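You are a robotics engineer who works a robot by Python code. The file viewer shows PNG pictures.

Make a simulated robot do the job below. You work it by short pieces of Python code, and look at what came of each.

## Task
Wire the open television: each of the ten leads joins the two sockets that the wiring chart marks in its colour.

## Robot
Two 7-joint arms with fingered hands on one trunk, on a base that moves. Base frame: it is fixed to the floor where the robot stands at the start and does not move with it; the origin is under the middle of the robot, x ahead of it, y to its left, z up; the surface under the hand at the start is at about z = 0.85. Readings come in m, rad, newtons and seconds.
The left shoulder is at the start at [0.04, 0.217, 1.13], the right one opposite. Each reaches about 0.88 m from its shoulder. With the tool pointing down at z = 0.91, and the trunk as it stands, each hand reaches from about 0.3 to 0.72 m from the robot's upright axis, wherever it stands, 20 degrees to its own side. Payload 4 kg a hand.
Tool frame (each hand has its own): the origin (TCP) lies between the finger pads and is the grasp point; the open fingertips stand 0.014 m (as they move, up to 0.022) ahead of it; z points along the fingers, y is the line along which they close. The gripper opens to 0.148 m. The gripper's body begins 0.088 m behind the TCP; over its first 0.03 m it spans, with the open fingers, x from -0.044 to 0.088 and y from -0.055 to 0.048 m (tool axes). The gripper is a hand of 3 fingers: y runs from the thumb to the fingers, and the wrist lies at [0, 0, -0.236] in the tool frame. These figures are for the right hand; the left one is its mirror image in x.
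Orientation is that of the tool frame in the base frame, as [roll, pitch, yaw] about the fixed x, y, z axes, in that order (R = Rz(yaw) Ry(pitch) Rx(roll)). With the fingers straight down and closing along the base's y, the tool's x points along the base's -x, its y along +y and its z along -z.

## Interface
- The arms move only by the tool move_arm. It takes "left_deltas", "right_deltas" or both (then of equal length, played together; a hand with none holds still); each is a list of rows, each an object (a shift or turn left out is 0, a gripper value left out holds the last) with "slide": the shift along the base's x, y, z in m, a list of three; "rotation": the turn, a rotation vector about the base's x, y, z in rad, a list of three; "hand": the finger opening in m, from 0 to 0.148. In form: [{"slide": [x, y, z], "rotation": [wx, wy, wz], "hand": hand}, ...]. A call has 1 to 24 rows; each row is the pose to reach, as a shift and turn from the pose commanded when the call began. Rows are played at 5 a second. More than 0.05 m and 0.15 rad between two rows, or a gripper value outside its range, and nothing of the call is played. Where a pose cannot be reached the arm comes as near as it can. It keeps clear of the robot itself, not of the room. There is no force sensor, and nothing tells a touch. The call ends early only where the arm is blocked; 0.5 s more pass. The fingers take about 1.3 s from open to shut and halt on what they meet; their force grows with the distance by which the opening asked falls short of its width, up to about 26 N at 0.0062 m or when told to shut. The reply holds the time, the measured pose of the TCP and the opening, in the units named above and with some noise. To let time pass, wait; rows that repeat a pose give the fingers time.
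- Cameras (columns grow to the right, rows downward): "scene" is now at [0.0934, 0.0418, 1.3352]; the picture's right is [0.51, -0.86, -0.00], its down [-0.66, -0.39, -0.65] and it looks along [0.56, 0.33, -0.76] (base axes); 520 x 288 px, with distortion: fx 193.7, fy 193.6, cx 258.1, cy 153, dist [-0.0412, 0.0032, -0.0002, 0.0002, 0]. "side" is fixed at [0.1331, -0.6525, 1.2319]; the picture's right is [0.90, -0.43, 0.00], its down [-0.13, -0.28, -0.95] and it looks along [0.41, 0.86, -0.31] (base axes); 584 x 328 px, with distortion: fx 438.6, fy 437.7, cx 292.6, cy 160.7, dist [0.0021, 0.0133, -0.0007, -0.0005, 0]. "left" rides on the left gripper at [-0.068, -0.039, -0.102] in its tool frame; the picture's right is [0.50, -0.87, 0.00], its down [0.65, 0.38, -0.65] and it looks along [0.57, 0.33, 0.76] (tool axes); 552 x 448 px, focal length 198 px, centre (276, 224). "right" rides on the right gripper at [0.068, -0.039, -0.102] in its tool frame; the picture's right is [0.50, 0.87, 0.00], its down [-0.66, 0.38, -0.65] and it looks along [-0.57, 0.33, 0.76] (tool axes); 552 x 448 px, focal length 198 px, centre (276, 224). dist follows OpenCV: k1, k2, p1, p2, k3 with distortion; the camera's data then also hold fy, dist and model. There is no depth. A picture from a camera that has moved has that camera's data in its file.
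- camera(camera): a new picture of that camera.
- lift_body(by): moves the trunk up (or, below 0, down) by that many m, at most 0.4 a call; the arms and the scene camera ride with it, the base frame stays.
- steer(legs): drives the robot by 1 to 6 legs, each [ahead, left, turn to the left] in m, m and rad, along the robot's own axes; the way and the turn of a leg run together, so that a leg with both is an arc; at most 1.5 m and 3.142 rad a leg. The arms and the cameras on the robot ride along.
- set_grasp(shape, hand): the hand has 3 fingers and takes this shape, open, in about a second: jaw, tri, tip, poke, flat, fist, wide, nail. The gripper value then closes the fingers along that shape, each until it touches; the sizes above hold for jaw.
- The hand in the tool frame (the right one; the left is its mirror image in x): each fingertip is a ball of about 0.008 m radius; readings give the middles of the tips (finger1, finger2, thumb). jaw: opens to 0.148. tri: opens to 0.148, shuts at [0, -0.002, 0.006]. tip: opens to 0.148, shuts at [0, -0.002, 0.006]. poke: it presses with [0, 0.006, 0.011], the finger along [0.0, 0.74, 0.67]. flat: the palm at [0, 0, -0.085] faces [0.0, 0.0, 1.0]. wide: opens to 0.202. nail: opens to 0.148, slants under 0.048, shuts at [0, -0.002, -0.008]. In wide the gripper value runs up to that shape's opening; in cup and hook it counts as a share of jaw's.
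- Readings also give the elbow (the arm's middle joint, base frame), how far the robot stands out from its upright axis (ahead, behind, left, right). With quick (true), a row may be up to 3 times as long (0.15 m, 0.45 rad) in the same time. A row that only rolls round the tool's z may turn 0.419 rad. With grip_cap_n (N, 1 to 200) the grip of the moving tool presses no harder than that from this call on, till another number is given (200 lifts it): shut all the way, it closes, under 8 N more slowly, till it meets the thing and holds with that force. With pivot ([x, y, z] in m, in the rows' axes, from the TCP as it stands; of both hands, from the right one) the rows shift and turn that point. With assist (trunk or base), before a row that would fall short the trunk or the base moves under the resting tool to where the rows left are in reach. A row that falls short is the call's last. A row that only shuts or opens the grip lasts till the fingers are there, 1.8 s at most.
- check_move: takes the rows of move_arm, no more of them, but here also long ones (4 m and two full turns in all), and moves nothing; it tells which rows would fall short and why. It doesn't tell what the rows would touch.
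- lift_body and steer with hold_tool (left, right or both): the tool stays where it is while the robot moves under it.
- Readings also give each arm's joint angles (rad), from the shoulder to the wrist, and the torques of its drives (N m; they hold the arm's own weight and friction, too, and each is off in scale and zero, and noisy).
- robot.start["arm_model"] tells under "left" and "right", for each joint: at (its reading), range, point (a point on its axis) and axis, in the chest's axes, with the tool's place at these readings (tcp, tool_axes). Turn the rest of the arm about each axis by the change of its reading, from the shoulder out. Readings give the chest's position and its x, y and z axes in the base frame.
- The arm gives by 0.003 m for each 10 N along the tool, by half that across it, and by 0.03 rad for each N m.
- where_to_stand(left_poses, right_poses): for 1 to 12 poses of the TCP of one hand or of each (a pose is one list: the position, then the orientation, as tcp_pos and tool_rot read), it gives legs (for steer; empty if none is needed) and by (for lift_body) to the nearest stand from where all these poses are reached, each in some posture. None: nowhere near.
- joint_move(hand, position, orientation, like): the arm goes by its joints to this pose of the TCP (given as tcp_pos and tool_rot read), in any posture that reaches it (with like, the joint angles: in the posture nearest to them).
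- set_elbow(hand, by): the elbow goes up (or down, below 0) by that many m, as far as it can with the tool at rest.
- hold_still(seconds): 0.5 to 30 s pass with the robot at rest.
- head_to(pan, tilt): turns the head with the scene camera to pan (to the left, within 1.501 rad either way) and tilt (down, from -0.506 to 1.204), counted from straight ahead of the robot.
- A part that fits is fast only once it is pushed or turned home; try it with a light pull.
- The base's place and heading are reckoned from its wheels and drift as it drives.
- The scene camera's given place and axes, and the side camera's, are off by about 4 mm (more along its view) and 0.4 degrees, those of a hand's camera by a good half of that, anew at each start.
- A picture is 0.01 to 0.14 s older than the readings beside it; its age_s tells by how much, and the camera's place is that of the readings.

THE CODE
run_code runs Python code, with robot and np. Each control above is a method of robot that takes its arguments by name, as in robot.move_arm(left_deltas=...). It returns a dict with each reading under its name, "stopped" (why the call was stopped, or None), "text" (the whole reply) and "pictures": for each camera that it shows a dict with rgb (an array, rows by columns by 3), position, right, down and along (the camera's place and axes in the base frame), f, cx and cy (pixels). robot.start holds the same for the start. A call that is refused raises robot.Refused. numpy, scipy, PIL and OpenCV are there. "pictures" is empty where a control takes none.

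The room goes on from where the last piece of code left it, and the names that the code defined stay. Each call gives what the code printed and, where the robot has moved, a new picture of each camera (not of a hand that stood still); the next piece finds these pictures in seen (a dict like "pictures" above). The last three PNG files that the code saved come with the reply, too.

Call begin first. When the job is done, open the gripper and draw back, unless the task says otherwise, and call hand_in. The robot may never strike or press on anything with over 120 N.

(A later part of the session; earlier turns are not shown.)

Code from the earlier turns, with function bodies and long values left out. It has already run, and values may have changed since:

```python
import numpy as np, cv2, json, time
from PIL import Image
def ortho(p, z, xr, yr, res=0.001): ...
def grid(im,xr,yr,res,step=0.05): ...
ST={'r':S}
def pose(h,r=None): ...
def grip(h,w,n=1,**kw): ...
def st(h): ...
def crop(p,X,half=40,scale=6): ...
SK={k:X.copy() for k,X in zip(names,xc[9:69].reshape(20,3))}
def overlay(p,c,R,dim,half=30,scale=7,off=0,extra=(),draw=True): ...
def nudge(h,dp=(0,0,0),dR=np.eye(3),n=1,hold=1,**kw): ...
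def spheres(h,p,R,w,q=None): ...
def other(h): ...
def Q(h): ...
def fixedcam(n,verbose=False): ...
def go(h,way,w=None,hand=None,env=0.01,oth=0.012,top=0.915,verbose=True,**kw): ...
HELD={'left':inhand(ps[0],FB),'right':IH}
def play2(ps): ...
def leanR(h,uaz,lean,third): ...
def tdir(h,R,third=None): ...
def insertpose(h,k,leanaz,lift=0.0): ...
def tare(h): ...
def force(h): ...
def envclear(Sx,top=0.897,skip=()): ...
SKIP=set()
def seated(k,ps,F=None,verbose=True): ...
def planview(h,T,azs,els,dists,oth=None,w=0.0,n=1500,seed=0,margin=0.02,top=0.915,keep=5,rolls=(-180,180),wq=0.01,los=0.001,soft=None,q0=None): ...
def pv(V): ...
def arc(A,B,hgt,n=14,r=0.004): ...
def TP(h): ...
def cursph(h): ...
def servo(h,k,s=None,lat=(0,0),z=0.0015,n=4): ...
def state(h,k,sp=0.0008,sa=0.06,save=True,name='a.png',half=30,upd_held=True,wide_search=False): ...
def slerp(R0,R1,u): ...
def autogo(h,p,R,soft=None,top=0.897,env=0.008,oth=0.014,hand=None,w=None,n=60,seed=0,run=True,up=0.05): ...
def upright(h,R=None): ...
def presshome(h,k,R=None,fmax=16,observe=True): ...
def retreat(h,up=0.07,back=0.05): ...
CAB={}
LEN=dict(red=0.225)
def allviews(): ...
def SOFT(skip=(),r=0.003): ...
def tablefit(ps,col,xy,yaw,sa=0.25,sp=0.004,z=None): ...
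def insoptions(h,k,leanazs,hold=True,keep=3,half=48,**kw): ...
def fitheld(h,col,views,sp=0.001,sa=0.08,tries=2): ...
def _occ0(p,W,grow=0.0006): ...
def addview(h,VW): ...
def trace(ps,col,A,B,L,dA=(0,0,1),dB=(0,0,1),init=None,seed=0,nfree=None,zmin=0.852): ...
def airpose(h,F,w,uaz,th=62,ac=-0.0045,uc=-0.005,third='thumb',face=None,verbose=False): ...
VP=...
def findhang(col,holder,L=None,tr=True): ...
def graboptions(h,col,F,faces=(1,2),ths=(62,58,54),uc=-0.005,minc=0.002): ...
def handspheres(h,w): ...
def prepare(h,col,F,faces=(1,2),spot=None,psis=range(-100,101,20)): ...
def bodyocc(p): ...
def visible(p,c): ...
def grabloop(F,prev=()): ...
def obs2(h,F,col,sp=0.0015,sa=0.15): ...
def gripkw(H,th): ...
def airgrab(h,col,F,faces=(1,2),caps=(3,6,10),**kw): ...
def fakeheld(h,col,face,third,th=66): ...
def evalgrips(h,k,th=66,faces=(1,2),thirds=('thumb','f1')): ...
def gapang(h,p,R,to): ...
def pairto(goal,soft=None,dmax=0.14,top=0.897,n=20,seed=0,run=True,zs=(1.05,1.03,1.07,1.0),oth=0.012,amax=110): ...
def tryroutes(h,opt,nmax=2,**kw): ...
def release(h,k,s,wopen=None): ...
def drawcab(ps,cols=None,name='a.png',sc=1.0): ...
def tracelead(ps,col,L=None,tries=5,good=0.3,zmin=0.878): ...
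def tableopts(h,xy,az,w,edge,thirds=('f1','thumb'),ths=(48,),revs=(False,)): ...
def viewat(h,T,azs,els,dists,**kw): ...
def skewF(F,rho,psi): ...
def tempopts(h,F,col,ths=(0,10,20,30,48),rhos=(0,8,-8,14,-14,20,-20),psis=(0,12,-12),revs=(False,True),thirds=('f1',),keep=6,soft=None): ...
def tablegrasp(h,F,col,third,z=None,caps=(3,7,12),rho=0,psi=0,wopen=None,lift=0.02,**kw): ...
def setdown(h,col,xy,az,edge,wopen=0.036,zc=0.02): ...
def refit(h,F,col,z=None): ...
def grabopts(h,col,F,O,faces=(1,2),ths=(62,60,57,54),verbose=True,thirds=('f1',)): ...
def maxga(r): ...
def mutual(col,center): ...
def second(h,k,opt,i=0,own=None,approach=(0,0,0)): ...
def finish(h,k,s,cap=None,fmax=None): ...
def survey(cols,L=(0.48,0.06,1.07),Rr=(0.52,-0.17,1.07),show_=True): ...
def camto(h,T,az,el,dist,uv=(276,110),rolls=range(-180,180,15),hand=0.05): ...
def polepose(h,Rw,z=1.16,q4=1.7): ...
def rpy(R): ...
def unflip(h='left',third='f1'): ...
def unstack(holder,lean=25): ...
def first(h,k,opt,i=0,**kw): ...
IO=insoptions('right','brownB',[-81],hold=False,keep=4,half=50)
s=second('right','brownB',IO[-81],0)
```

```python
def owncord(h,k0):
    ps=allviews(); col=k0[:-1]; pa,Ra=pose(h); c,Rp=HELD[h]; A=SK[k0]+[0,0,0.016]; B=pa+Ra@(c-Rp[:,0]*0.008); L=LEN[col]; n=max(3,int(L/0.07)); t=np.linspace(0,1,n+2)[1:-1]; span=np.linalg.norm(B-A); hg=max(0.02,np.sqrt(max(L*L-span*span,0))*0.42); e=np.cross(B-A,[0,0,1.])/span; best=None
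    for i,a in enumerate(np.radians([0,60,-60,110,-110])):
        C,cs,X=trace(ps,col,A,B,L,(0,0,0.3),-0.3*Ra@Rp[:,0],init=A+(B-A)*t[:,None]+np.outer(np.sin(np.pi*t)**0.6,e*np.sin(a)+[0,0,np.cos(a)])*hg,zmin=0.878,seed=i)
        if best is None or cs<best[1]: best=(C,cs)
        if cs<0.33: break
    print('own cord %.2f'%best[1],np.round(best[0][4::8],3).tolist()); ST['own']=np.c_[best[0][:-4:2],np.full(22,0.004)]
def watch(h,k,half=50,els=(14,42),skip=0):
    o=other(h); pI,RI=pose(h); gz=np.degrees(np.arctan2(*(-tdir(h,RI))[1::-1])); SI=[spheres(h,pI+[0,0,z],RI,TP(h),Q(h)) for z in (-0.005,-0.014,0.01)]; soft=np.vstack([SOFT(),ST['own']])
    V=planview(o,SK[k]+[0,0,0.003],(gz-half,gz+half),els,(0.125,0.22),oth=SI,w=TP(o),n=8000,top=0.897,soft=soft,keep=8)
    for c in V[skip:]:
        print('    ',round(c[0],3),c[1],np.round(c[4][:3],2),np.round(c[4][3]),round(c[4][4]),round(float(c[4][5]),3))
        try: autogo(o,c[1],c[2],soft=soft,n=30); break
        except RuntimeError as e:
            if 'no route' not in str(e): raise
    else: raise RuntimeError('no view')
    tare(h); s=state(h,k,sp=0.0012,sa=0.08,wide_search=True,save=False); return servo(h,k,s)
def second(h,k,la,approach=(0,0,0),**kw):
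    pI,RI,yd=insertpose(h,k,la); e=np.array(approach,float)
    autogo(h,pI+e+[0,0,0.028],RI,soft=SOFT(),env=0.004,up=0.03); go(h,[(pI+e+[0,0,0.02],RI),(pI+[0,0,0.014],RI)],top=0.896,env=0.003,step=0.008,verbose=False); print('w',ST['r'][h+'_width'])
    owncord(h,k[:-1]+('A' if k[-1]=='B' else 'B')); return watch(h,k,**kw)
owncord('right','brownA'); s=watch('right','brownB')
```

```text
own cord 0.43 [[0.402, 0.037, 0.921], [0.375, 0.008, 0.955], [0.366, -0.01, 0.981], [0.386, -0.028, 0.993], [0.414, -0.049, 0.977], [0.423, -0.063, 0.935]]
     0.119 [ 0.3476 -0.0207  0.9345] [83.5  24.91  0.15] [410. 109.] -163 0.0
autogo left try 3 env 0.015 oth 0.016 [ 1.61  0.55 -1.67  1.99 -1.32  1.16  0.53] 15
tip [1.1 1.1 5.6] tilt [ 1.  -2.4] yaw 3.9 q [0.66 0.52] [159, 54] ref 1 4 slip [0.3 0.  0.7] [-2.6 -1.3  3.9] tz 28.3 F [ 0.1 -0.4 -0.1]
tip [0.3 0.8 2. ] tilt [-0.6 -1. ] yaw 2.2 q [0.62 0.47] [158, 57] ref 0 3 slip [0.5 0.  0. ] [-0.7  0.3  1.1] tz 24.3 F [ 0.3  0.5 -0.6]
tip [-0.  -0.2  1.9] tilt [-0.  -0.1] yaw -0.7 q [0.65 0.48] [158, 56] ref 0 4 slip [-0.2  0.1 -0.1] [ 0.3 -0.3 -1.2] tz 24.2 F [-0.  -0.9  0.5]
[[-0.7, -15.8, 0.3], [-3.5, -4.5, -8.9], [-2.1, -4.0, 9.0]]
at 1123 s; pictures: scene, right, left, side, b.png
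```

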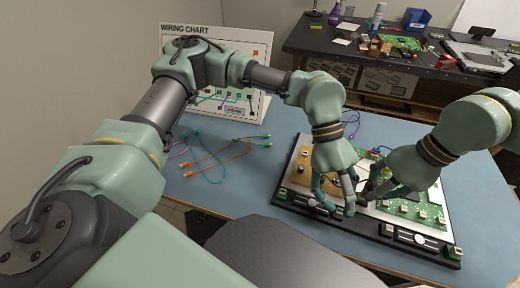

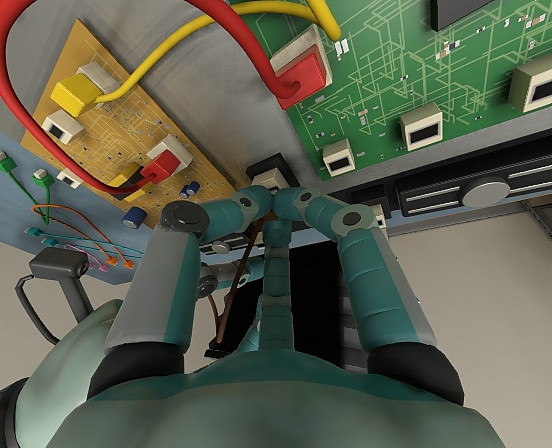

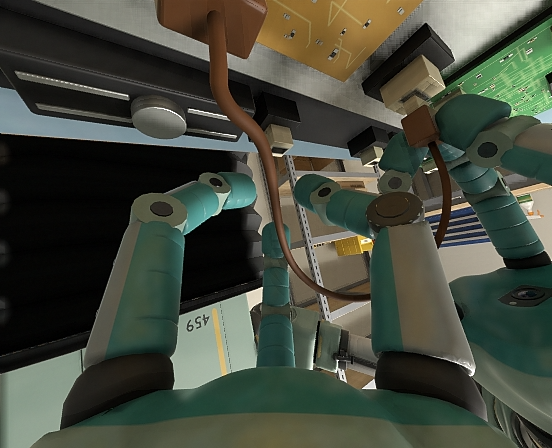

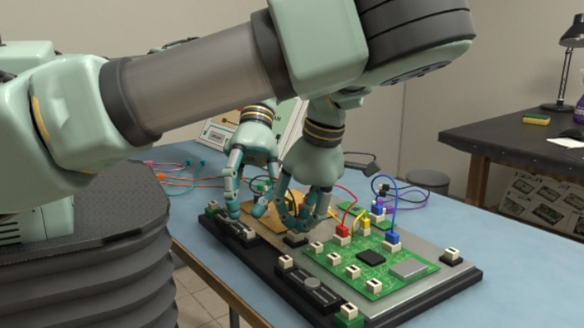

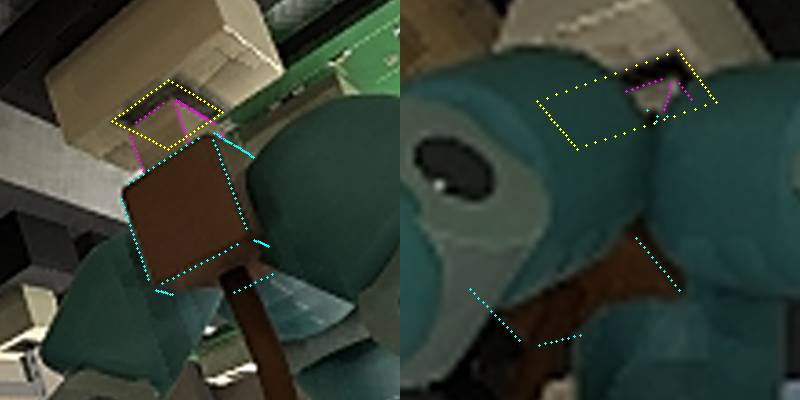

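```python
F=finish('right','brownB',s)
```

```text
tip [ 0.2 -0.9 -0.6] tilt [-0.2 -1.7] yaw -2.3 q [0.55 0.4 ] [130, 43] ref 0 4 slip [0.2 0.3 0.9] [-1.6  0.1 -1.6] tz 20.8 F [0.8 0.3 2.1]
tip [ 0.2 -0.  -1.8] tilt [0.8 0.7] yaw -2.8 q [0.63 0.55] [130, 40] ref 0 3 slip [-0.4 -0.   0.2] [ 2.6 -0.7 -0.6] tz 19.4 F [ 0.8 -0.1  6. ]
tip [ 0.3  0.2 -3.1] tilt [3.  1.4] yaw -2.7 q [0.55 0.39] [116, 28] ref 1 3 slip [-0.5  0.3  0.6] [ 0.9 -2.1  0.2] tz 17.4 F [ 0.7 -1.9  8.1]
tip [ 0.4 -0.  -4.5] tilt [-0.1  0.2] yaw -1.3 q [0.55 0.36] [121, 33] ref 1 3 slip [0.2 0.1 0.3] [-0.6  1.   1.3] tz 15.9 F [-0.8 -1.2 10.3]
tip [ 0.7  0.3 -7.9] tilt [ 0.  -0.1] yaw -2.4 q [0.65 0.43] [79, 30] ref 0 3 slip [ 0.3  0.4 -0.4] [-0.3  0.  -1. ] tz 12.9 F [-0.1 -0.6 12.7]
tip [ 0.8  1.1 -8.4] tilt [1.2 2. ] yaw -2.9 q [0.61 0.31] [75, 26] ref 0 3 slip [-0.3  0.  -0.2] [ 2.2 -0.8 -0.6] tz 12.5 F [-0.2 -0.8 15.8]
[[-2.6, -15.7, 1.0], [-2.8, -7.0, -9.8], [-1.0, -5.1, 9.0]]
unload F [ 2.9 -0.9]
brownB tip [ 0.63  0.42 -7.84] tilt [-0.1  2.1] q [0.64 0.58] ref [0, 4]
route right ok True env 0.010 oth -0.002 lim 0.48 [ 2.09  0.33 -2.09  1.98 -1.58  1.3   0.41] 4
Traceback (most recent call last):
  File "code170", line 2, in <module>
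    F=finish('right','brownB',s)
  File "code146", line 6, in finish
    if F['tip'][2]>-8.1 or s['tip'][2]>-7.9: F=presshome(h,k)
                                               ~~~~~~~~~^^^^^
  File "code68", line 7, in presshome
    SKIP.add(k); go(h,[(pp+[0,0,0.002],Rp)],top=0.896,env=-0.002,oth=0.005,verbose=False,step=0.012,rstep=0.08); SKIP.discard(k)
                 ~~^^^^^^^^^^^^^^^^^^^^^^^^^^^^^^^^^^^^^^^^^^^^^^^^^^^^^^^^^^^^^^^^^^^^^^^^^^^^^^^^^^^^^^^^^^^^
  File "code31", line 30, in go
    if not r['ok'] or r['env']<env or r['oth']<oth: raise RuntimeError('route not clear')
                                                    ^^^^^^^^^^^^^^^^^^^^^^^^^^^^^^^^^^^^^
RuntimeError: route not clear
at 1137 s; pictures: scene, right, side, a.png
```

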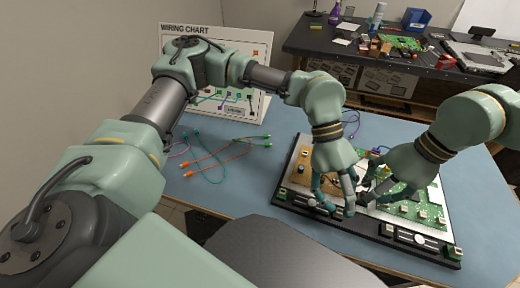

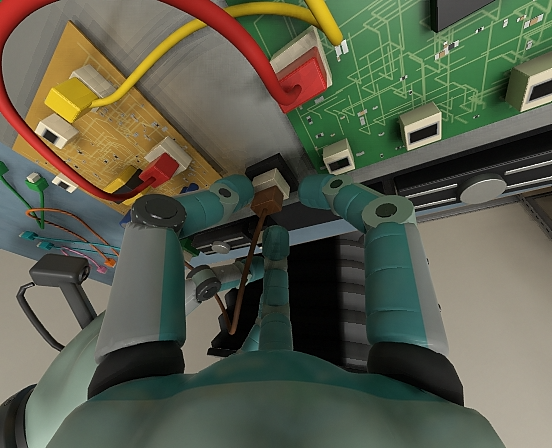

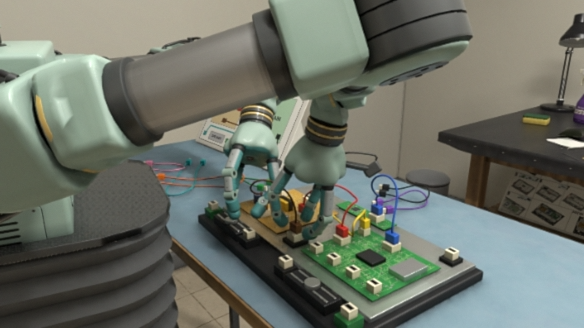

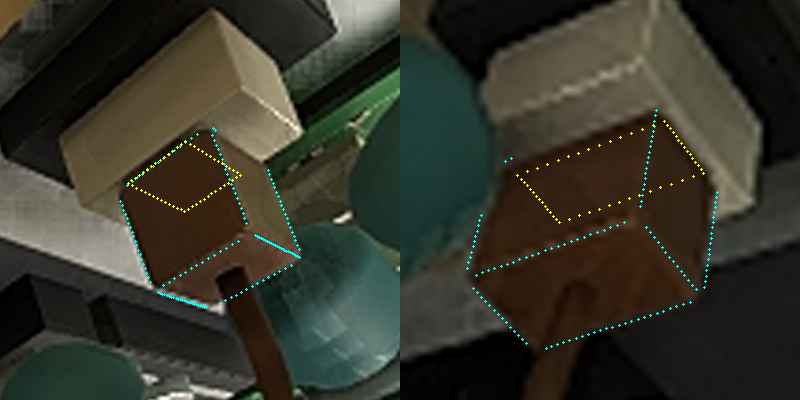

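```python
SKIP.clear(); p,R=pose('left'); print(p,R[:,2])
go('left',[(p+[-0.045,0.005,0.008],R)],top=0.897,env=0.004,oth=0.008,step=0.01)
F=presshome('right','brownB')
```

```text
[ 0.3482 -0.0221  0.9359] [-0.3836 -0.5435 -0.7467]
route left ok True env 0.019 oth 0.021 lim 0.35 [ 1.65  0.57 -1.66  2.16 -1.34  1.08  0.7 ] 5
  fine [[0.4, 0.9, -0.6], [-0.0, 1.1, 0.0]] [ 0.2  0.2 -0.1]
press (F,tz) [(8.0, 30.4), (13.7, 29.6), (20.3, 29.1)] [8.9 9.  9.1]
brownB tip [-0.2   0.73 -8.52] tilt [-0.2  1.9] q [0.29 0.67] ref [2, 5]
at 1152 s; pictures: scene, right, left, side, a.png
```

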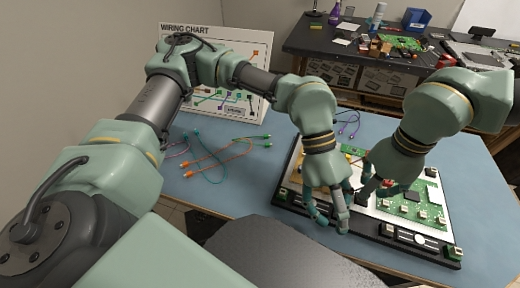

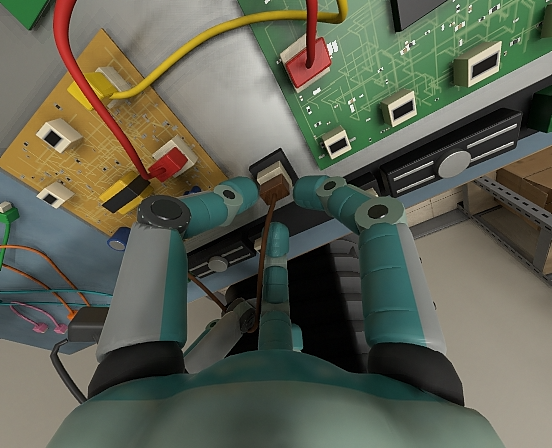

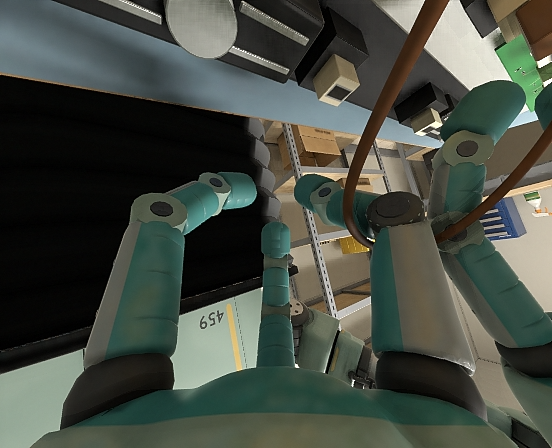

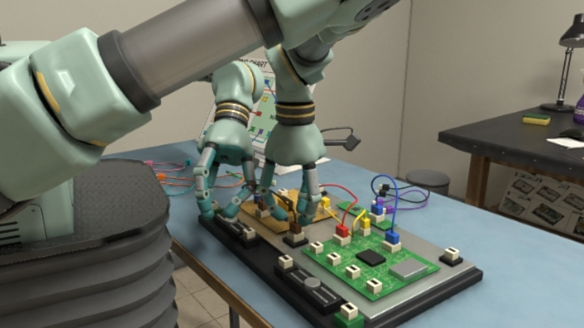

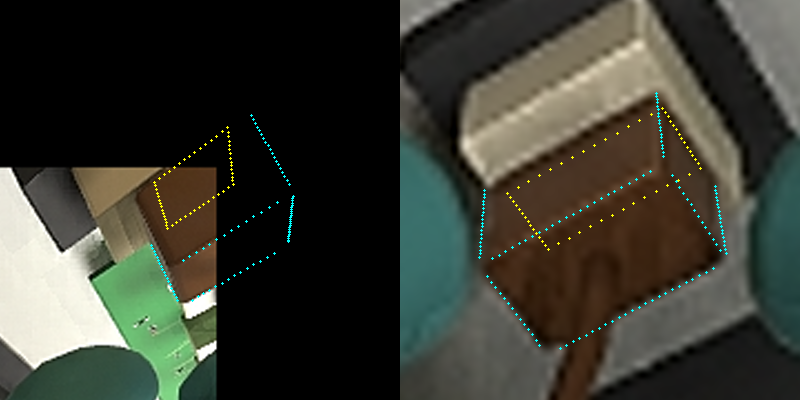

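```python
print(np.round(cursph('left')[24:36],3))
nudge('left',[0.01,0,-0.003],n=2)
p,R=pose('right'); go('right',[(p+[0.003,-0.003,0.03],R),(p+[0.01,-0.05,0.07],R),(p+[0.02,-0.12,0.11],R)],top=0.896,env=-0.002,oth=0.005,step=0.012)
p,R=pose('left'); go('left',[(p+[0.05,0,0.0],R)],top=0.897,env=0.003,step=0.008)
print(np.round(cursph('left')[[0,12,24,27,31,35]],3))
```

```text
[[ 0.319 -0.03   0.936  0.007]
 [ 0.325 -0.029  0.94   0.008]
 [ 0.332 -0.028  0.943  0.008]
 [ 0.338 -0.027  0.947  0.008]
 [ 0.338 -0.027  0.947  0.009]
 [ 0.346 -0.023  0.954  0.009]
 [ 0.354 -0.019  0.961  0.009]
 [ 0.362 -0.015  0.969  0.009]
 [ 0.362 -0.015  0.969  0.012]
 [ 0.365 -0.005  0.981  0.012]
 [ 0.368  0.005  0.994  0.012]
 [ 0.371  0.015  1.006  0.012]]
route right ok True env 0.022 oth 0.019 lim 0.42 [ 2.35  0.62 -2.15  1.91 -1.48  1.59 -0.09] 16
route left ok True env 0.021 oth 0.148 lim 0.58 [ 1.62  0.54 -1.68  1.93 -1.29  1.19  0.45] 7
[[ 0.355 -0.001  0.923  0.007]
 [ 0.346 -0.028  0.947  0.007]
 [ 0.38  -0.029  0.932  0.007]
 [ 0.399 -0.026  0.942  0.008]
 [ 0.423 -0.014  0.964  0.009]
 [ 0.432  0.016  1.001  0.012]]
at 1159 s; pictures: scene, right, left, side
```

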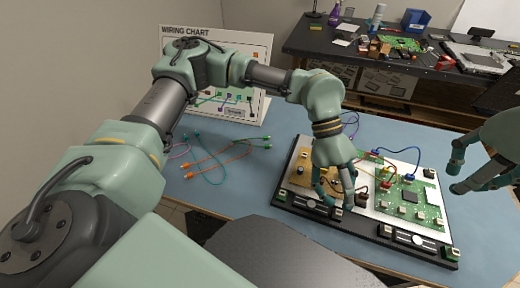

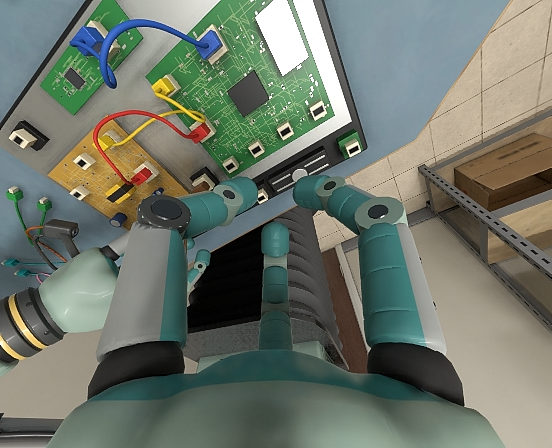

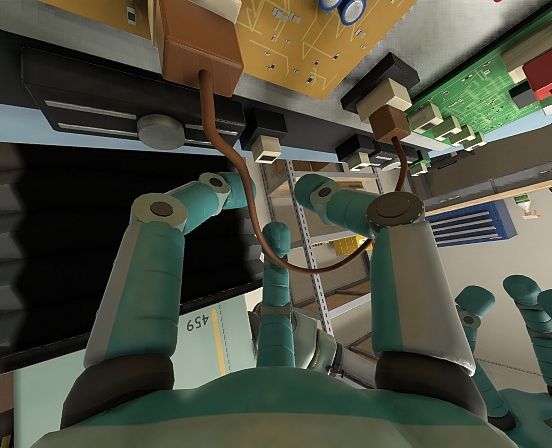

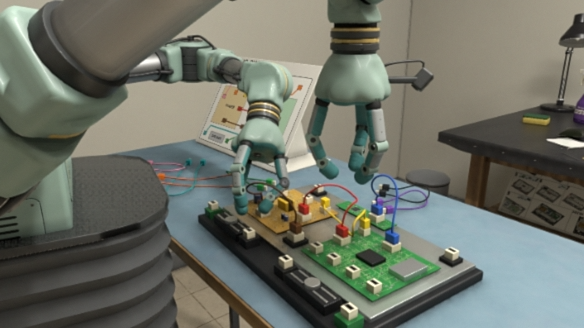

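```python
p,R=pose('left'); go('left',[(p+[0.004,0,0.014],R)],top=0.897,env=0.003,step=0.008,verbose=False); print(envclear(spheres('left',*pose('left'),0.085),0.897).min())
grip('left',0.085); p,R=pose('left'); tare('left')
go('left',[(p+[0.012,0.005,0.025],slerp(R,upright('left'),0.3))],top=0.897,env=0.0,step=0.008,verbose=False); print(force('left'))
```

```text
0.0202106923943638
[-1.4647  0.3454  0.829 ]
at 1163 s; pictures: scene, left, side
```

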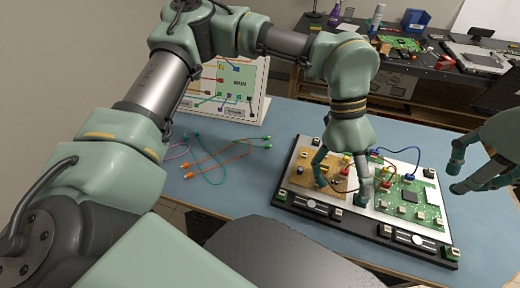

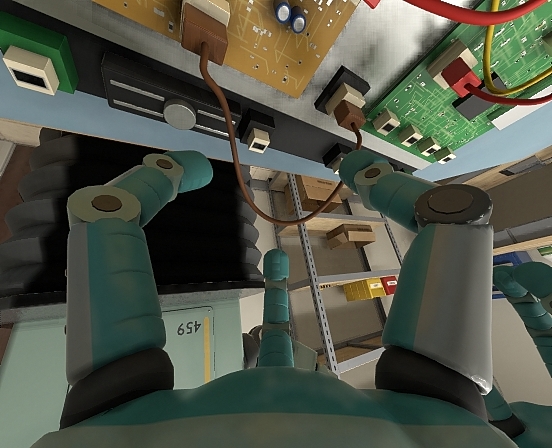

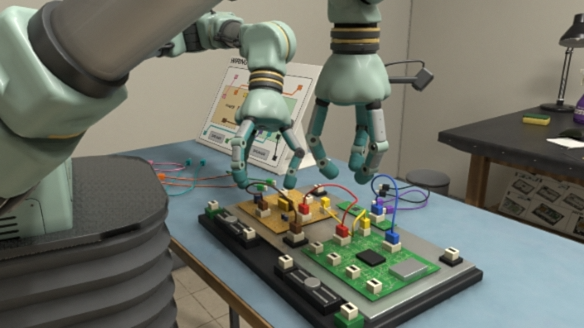

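```python
p,R=pose('left'); go('left',[(p+[0.01,0.005,0.03],R),(p+[0.015,0.03,0.09],R)],top=0.897,env=0.0,step=0.012,verbose=False)
CAB['brown']=arc(SK['brownA']+[0,0,0.016],SK['brownB']+[0,0,0.016],0.07,n=48)[:,:3]
ps=survey(['brown'],L=(0.42,0.10,1.03),Rr=(0.43,-0.11,1.04),show_=False)
ims=[]
for k in ('brownA','brownB'):
    use=[p for p in ps[:2] if visible(p,SK[k]+[0,0,0.008])]; F=seated(k,use); ims+=[overlay(p,F['c'],F['R'],F['dim'],24,6,o) for p,o in zip(use,F['offs'])]
Image.fromarray(np.hstack(ims)).save('b.png'); drawcab(ps[:2])
```

```text
autogo left try 0 env 0.102 oth 0.080 [ 1.93  0.85 -1.67  2.1  -1.5   1.29  0.41] 4
autogo right try 0 env 0.111 oth 0.094 [ 2.1   0.8  -1.9   1.97 -1.25  1.25  0.04] 5
brown cost 0.36 len 0.221 [[0.407, 0.04, 0.917], [0.392, 0.024, 0.935], [0.364, -0.0, 0.956], [0.368, -0.026, 0.976], [0.402, -0.049, 0.968], [0.421, -0.065, 0.921]]
brownA tip [ 0.2   0.29 -8.57] tilt [0.4 2.2] q [0.86 0.74] ref [2, 8]
brownB tip [ 0.85  0.22 -8.69] tilt [2.5 0.6] q [0.68 0.74] ref [2, 8]
at 1169 s; pictures: scene, right, left, side, b.png, a.png
```

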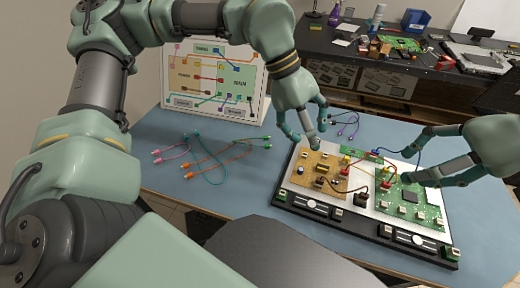

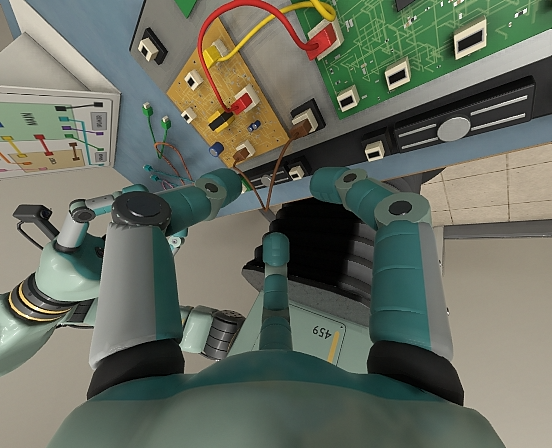

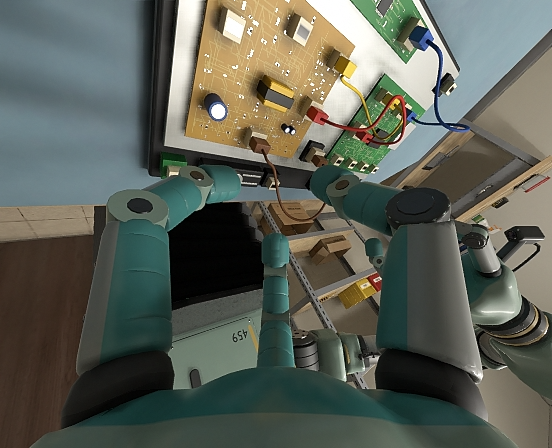

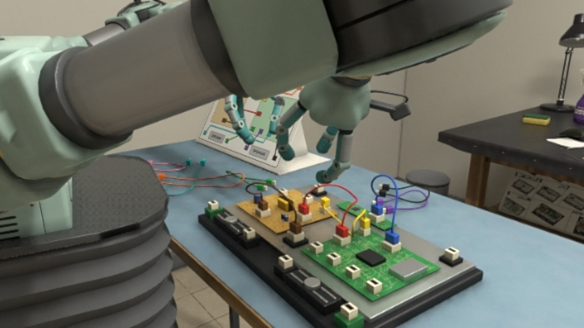

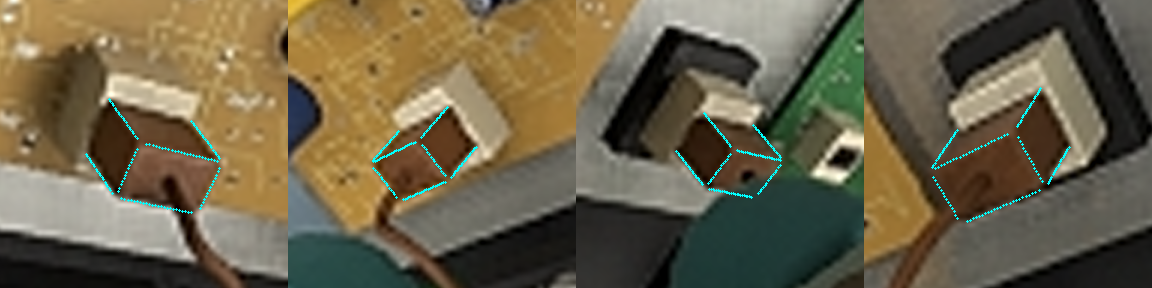

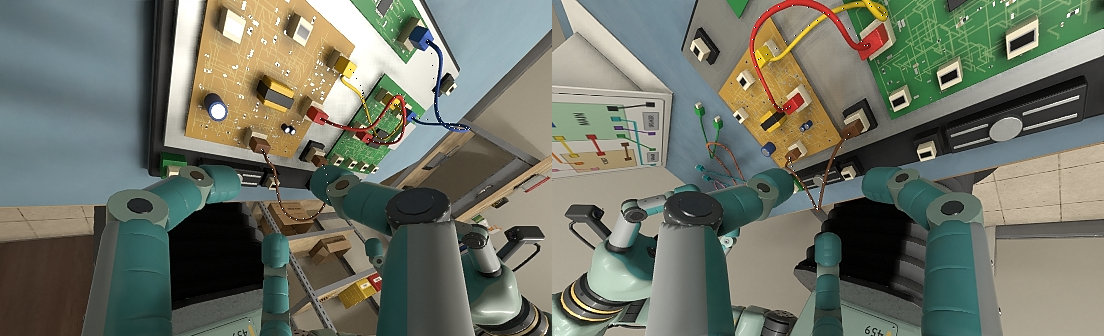

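```python
def membrane(C,r=0.003):
    m=(C[0]+C[-1])/2; P=np.vstack([m+(C[6:-5:4]-m)*u for u in (0.35,0.68)]); return np.c_[P,np.full(len(P),r)]
def SOFT(skip=(),r=0.003,mem=True):
    L=[np.c_[C[::2],np.full(len(C[::2]),r)] for k,C in CAB.items() if k not in skip]+[membrane(C) for k,C in CAB.items() if k not in skip and mem and LEN[k]<0.3]; return np.vstack(L) if L else None
for h,k in (('right','greenA'),('left','greenB'),('right','purpleA'),('left','purpleB'),('right','purpleB'),('left','purpleA')): evalgrips(h,k,th=72,thirds=('f1',))
v=camto('left',[0.49,0.26,0.856],150,62,0.2,uv=(276,105))
xr,yr=(0.40,0.58),(0.18,0.38)
Image.fromarray(grid(ortho(v,0.854,xr,yr,0.0004),xr,yr,0.0004)).save('a.png')
```

```text
greenA right face 1 f1 lean 99 env -0.0040 soft -0.004 lim 0.20 q7 -2.8
  greenA right face 1 f1 lean -81 env 0.0048 soft 0.016 lim 0.51 q7 0.1
  greenA right face 2 f1 lean 9 env -0.0024 soft -0.009 lim 0.69 q7 -1.7
  greenA right face 2 f1 lean 189 env 0.0043 soft 0.014 lim 0.19 q7 2.1
  greenB left face 1 f1 lean 99 env 0.0048 soft -0.007 lim 0.26 q7 1.0
  greenB left face 1 f1 lean -81 env 0.0048 soft -0.007 lim 0.32 q7 -2.3
  greenB left face 2 f1 lean 9 env 0.0043 soft -0.003 lim 0.62 q7 -0.9
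  greenB left face 2 f1 lean 189 env 0.0043 soft 0.004 lim 0.27 q7 2.7
  purpleA right face 1 f1 lean 99 env 0.0048 soft 0.022 lim 0.15 q7 -2.9
  purpleA right face 1 f1 lean -81 env 0.0048 soft 0.029 lim 0.53 q7 -0.0
  purpleA right face 2 f1 lean 9 env 0.0043 soft 0.013 lim 0.65 q7 -1.8
  purpleA right face 2 f1 lean 189 env 0.0043 soft 0.041 lim 0.19 q7 2.0
  purpleB left face 1 f1 lean 99 env 0.0048 soft 0.017 lim 0.49 q7 1.0
  purpleB left face 1 f1 lean -81 env 0.0048 soft 0.056 lim 0.03 q7 -2.5
  purpleB left face 2 f1 lean 9 env 0.0043 soft 0.033 lim 0.31 q7 -1.0
  purpleB left face 2 f1 lean 189 env 0.0043 soft 0.044 lim 0.19 q7 2.6
  purpleB right face 1 f1 lean 99 env 0.0048 soft 0.003 lim 0.32 q7 -2.6
  purpleB right face 1 f1 lean -81 env 0.0048 soft 0.056 lim 0.26 q7 0.2
  purpleB right face 2 f1 lean 9 env 0.0043 soft 0.028 lim 0.57 q7 -1.5
  purpleB right face 2 f1 lean 189 no ik
  purpleA left face 1 f1 lean 99 env 0.0048 soft 0.022 lim 0.44 q7 0.8
  purpleA left face 1 f1 lean -81 no ik
  purpleA left face 2 f1 lean 9 env 0.0043 soft 0.013 lim 0.16 q7 -1.4
  purpleA left face 2 f1 lean 189 env 0.0043 soft 0.041 lim 0.17 q7 2.4
autogo left try 0 env 0.083 oth 0.116 [ 1.96  0.99 -1.89  2.   -1.93  1.43  2.16] 16
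at 1173 s; pictures: scene, left, side, a.png
```

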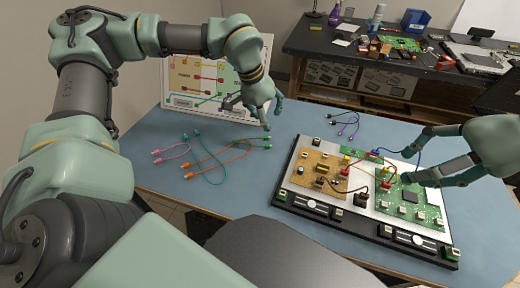

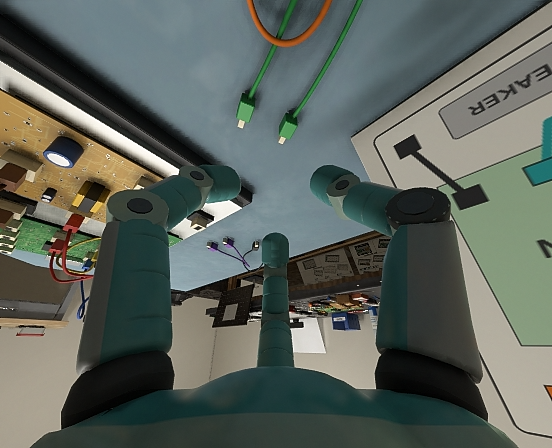

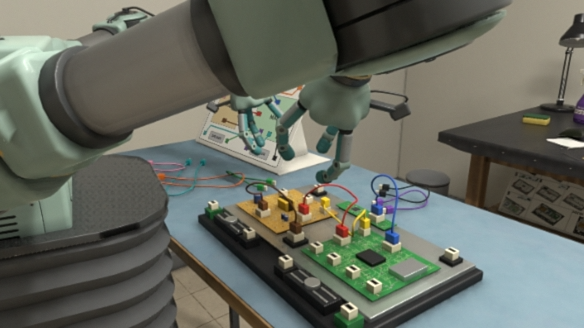

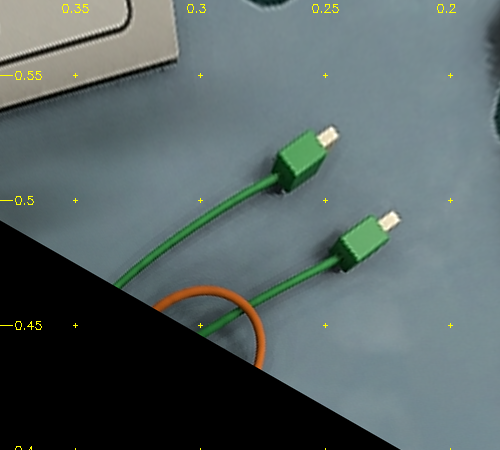

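```python
FG=tablefit([v],'green',(0.484,0.235),-55); FG2=tablefit([v],'green',(0.516,0.26),-50)
Image.fromarray(np.hstack([overlay(v,F['c'],F['R'],F['dim'],22,6) for F in (FG,FG2)])).save('a.png')
for F in (FG,FG2): TO=tempopts('left',F,'green',ths=(48,),rhos=(0,),psis=(0,),revs=(False,),thirds=('f1','thumb'))
```

```text
c [0.4816 0.2373 0.8557] a [ 0.598 -0.801 -0.003] Y [-0.006 -0.007  1.   ] q [0.72] sd [0.6 0.6 0.6 0.5 0.5 0.6] s [83. 84.]
   on edge az -53
c [0.5143 0.2613 0.8559] a [ 0.586 -0.811 -0.004] Y [ 0.003 -0.003  1.   ] q [0.83] sd [0.7 0.5 0.6 0.5 0.5 0.7] s [86. 86.]
   on edge az -54
(np.float64(-4.665062425371755), 'thumb', 0, 0, {'th': 48, 'uc': 0.002, 'ac': -0.004, 'rev': False}, np.float64(0.027), array([ 1.5 ,  1.28, -1.85,  2.1 , -1.77,  0.53, -0.32]))
(np.float64(-0.6243289630946185), 'f1', 0, 0, {'th': 48, 'uc': 0.002, 'ac': -0.004, 'rev': False}, np.float64(0.027), array([ 1.89,  1.21, -2.34,  2.1 , -1.67,  0.32, -2.34]))
(np.float64(-4.080632927639407), 'thumb', 0, 0, {'th': 48, 'uc': 0.002, 'ac': -0.004, 'rev': False}, np.float64(0.027), array([ 1.48,  1.25, -1.8 ,  1.92, -1.46,  0.59, -0.67]))
at 1173 s; pictures: a.png
```

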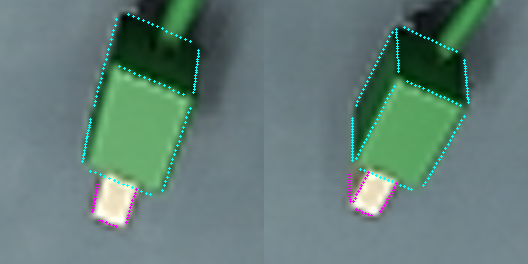

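```python
F=tablegrasp('left',FG,'green','f1',th=49,uc=0.002,ac=-0.0042,caps=(3,7,11))
```

```text
autogo left try 0 env 0.036 oth 0.182 [ 1.85  1.28 -2.13  2.13 -1.64  0.5  -2.43] 36
   refit [ 1.6 -1.1  0.4] [0.8] [169]
  fine [[1.1, -1.6, -6.9], [-0.3, -1.1, 1.5], [1.2, 0.7, -0.0]] [-0.   0.   0.2]
   refit [-0.5 -0.1 -0.1] [0.7] [178]
   err [ 1.4  1.8 -3.8] [ 0.1 -0.3 -0.9]
   cap 3 w 0.0119 r [ 8.6 14.8 14.8] z [4.8 5.2 5.3]
   cap 7 w 0.0109 r [ 6.9 12.6 14.4] z [5.3 4.9 4.4]
   cap 11 w 0.0117 r [ 5.  12.6 12.5] z [5.5 4.9 5.8]
   lifted w 0.0108
at 1194 s; pictures: scene, left, side, a.png
```

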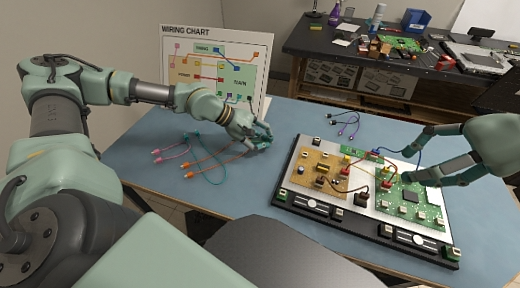

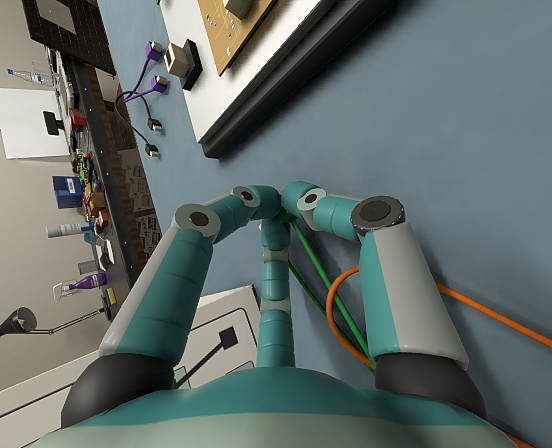

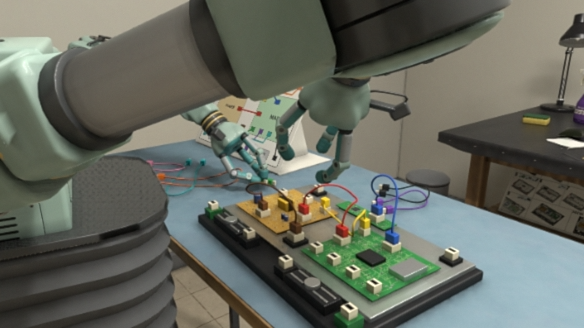

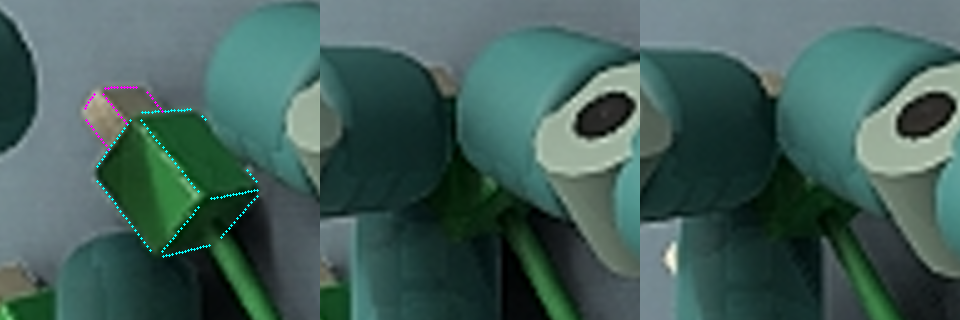

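```python
LEN['green']=0.25; p,R=pose('left'); R1=leanR('left',-40,-15,'f1')
go('left',[(np.array([0.52,0.215,0.92]),slerp(R,R1,0.5)),(np.array([0.60,0.19,0.94]),R1),(np.array([0.59,0.2,1.0]),leanR('left',-10,-5,'f1'))],top=0.897,env=0.003,step=0.012,rstep=0.08); st('left')
```

```text
route left ok True env 0.029 oth 0.209 lim 0.33 [ 2.12  0.46 -2.23  1.37 -1.47  1.48 -2.01] 20
left tcp [0.5901 0.2007 0.9986] z [ 0.0878 -0.0105 -0.9961] y [0.6412 0.7659 0.0484] w 0.0108 q [2.122, 0.461, -2.22, 1.386, -1.489, 1.489, -1.995] err [ 0.1  0.7 -1.4]
at 1200 s; pictures: scene, left, side
```

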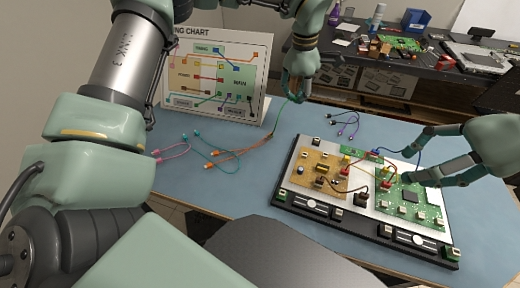

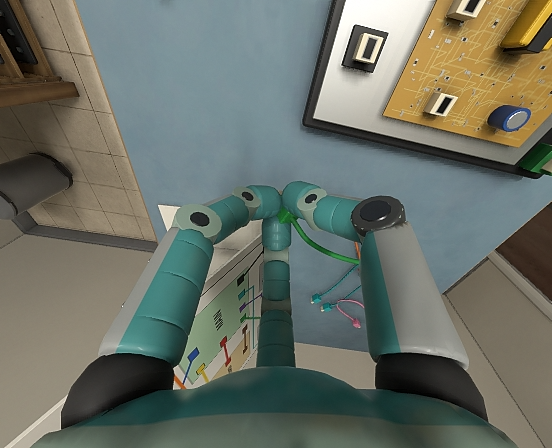

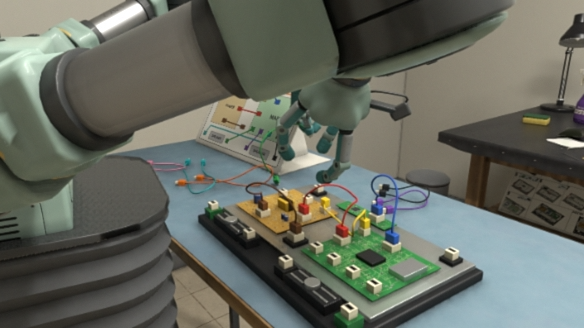

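```python
vr=camto('right',[0.5,0.26,0.89],-115,30,0.26,uv=(276,100))
sc=fixedcam('scene'); sd=fixedcam('side'); T=np.array([0.49,0.27,0.89])
Image.fromarray(np.hstack([crop(vr,T,80,3),crop(sc,T,48,5),crop(sd,T,48,5)])).save('a.png')
```

```text
autogo right try 0 env 0.085 oth 0.049 [ 1.84  0.22 -1.73  1.99 -2.32  0.84  2.87] 12
at 1204 s; pictures: scene, right, side, a.png
```

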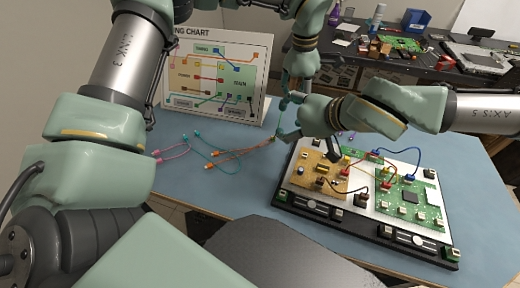

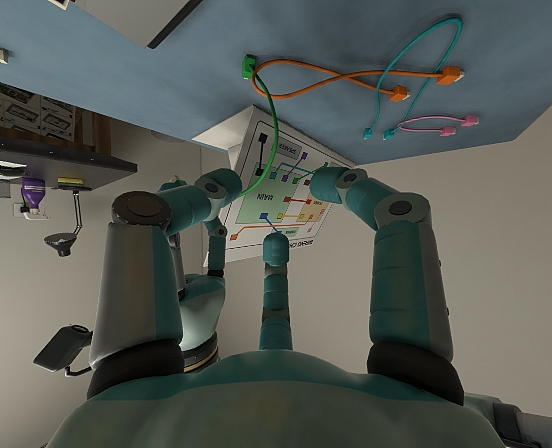

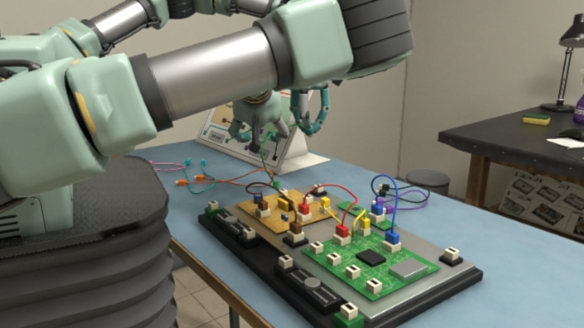

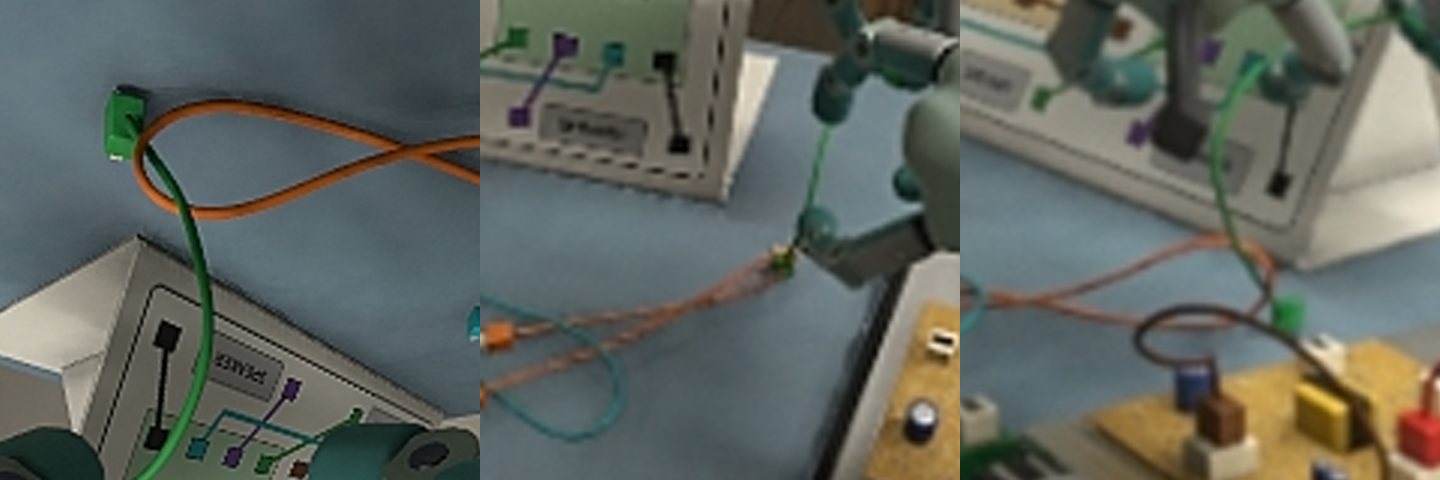

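```python
autogo('right',VP['right'][0]+[0,-0.03,0],VP['right'][1],soft=SOFT(),hand=0.05)
R1=leanR('left',-10,0,'f1')
go('left',[(np.array([0.53,0.25,1.01]),R1),(np.array([0.50,0.275,1.06]),R1),(np.array([0.50,0.275,1.15]),R1)],step=0.01,rstep=0.08)
sc=fixedcam('scene'); sd=fixedcam('side'); T=np.array([0.47,0.28,0.92]); Image.fromarray(np.hstack([crop(sc,T,48,5),crop(sd,T,48,5)])).save('a.png')
```

```text
autogo right try 0 env 0.084 oth 0.060 [ 2.06  0.45 -1.86  1.94 -1.27  1.02  0.42] 12
route left ok True env 0.077 oth 0.132 lim 0.24 [ 2.5   0.59 -2.33  1.44 -1.45  1.91 -2.33] 24
at 1214 s; pictures: scene, right, left, side, a.png
```

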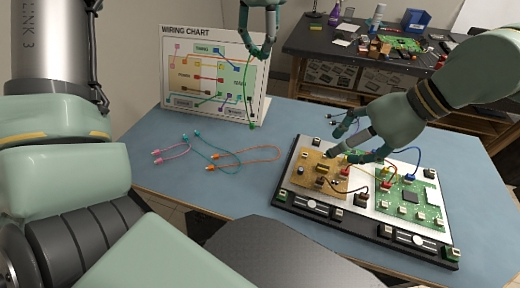

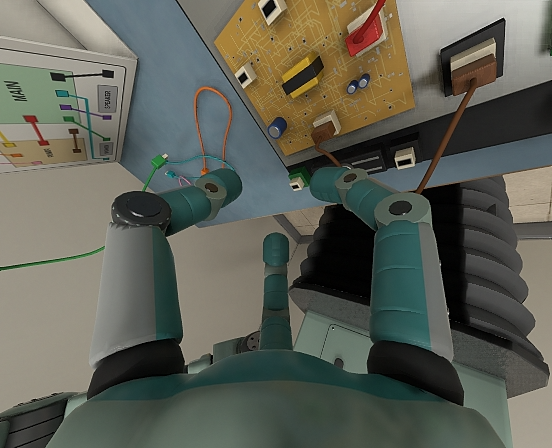

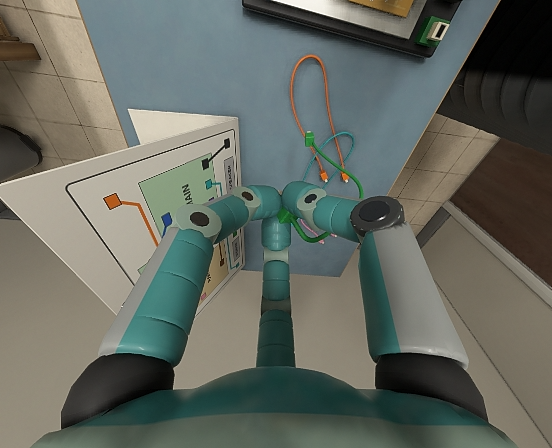

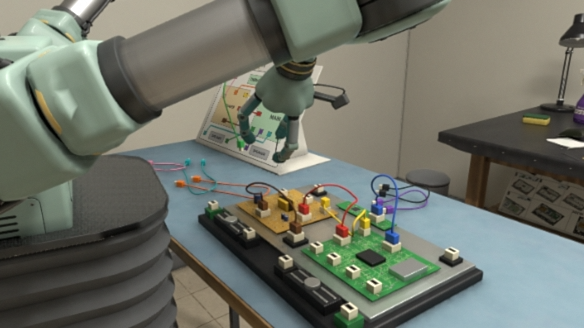

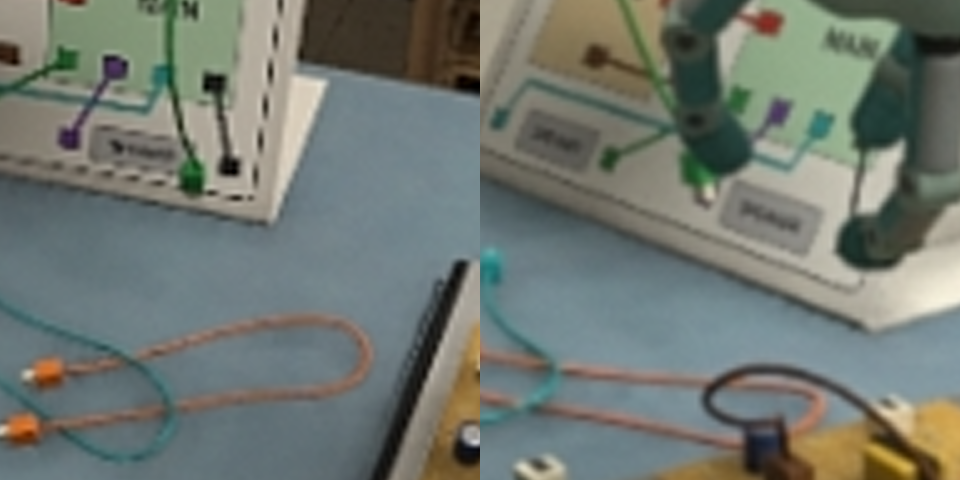

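```python
def sweep(h,start,end,z=0.945,third='thumb',w=0.10,col=None):
    start,end=np.array(start,float),np.array(end,float); d=(end-start)/np.linalg.norm(end-start); az=np.degrees(np.arctan2(d[1],d[0])); R=leanR(h,az,0,third); off=d*(0.0055+0.53*w)
    p0=np.r_[start-off,z]; p1=np.r_[end-off,z]; autogo(h,p0+[0,0,0.07],R,soft=SOFT(),hand=w); go(h,[(p0,R)],top=0.897,step=0.015,verbose=False); tare(h)
    go(h,[(p1,R)],top=0.897,step=0.01,verbose=False); print('F',np.round(force(h),1)); go(h,[(p1-np.r_[d,0]*0.06,R),(p1-np.r_[d,0]*0.075+[0,0,0.09],R)],top=0.897,step=0.015,verbose=False)
sweep('right',(0.338,-0.03),(0.445,-0.015))
ps=allviews(); tracelead(ps,'brown')
```

```text
autogo right try 0 env 0.084 oth 0.025 [ 2.37  0.27 -1.89  2.33 -1.33  1.23  1.29] 6
F [  0.2  -0.  -11.1]
brown cost 0.30 len 0.203 [[0.409, 0.042, 0.922], [0.406, 0.028, 0.959], [0.397, -0.011, 0.978], [0.403, -0.043, 0.973], [0.419, -0.058, 0.949], [0.423, -0.066, 0.918]]
at 1227 s; pictures: scene, right, side
```

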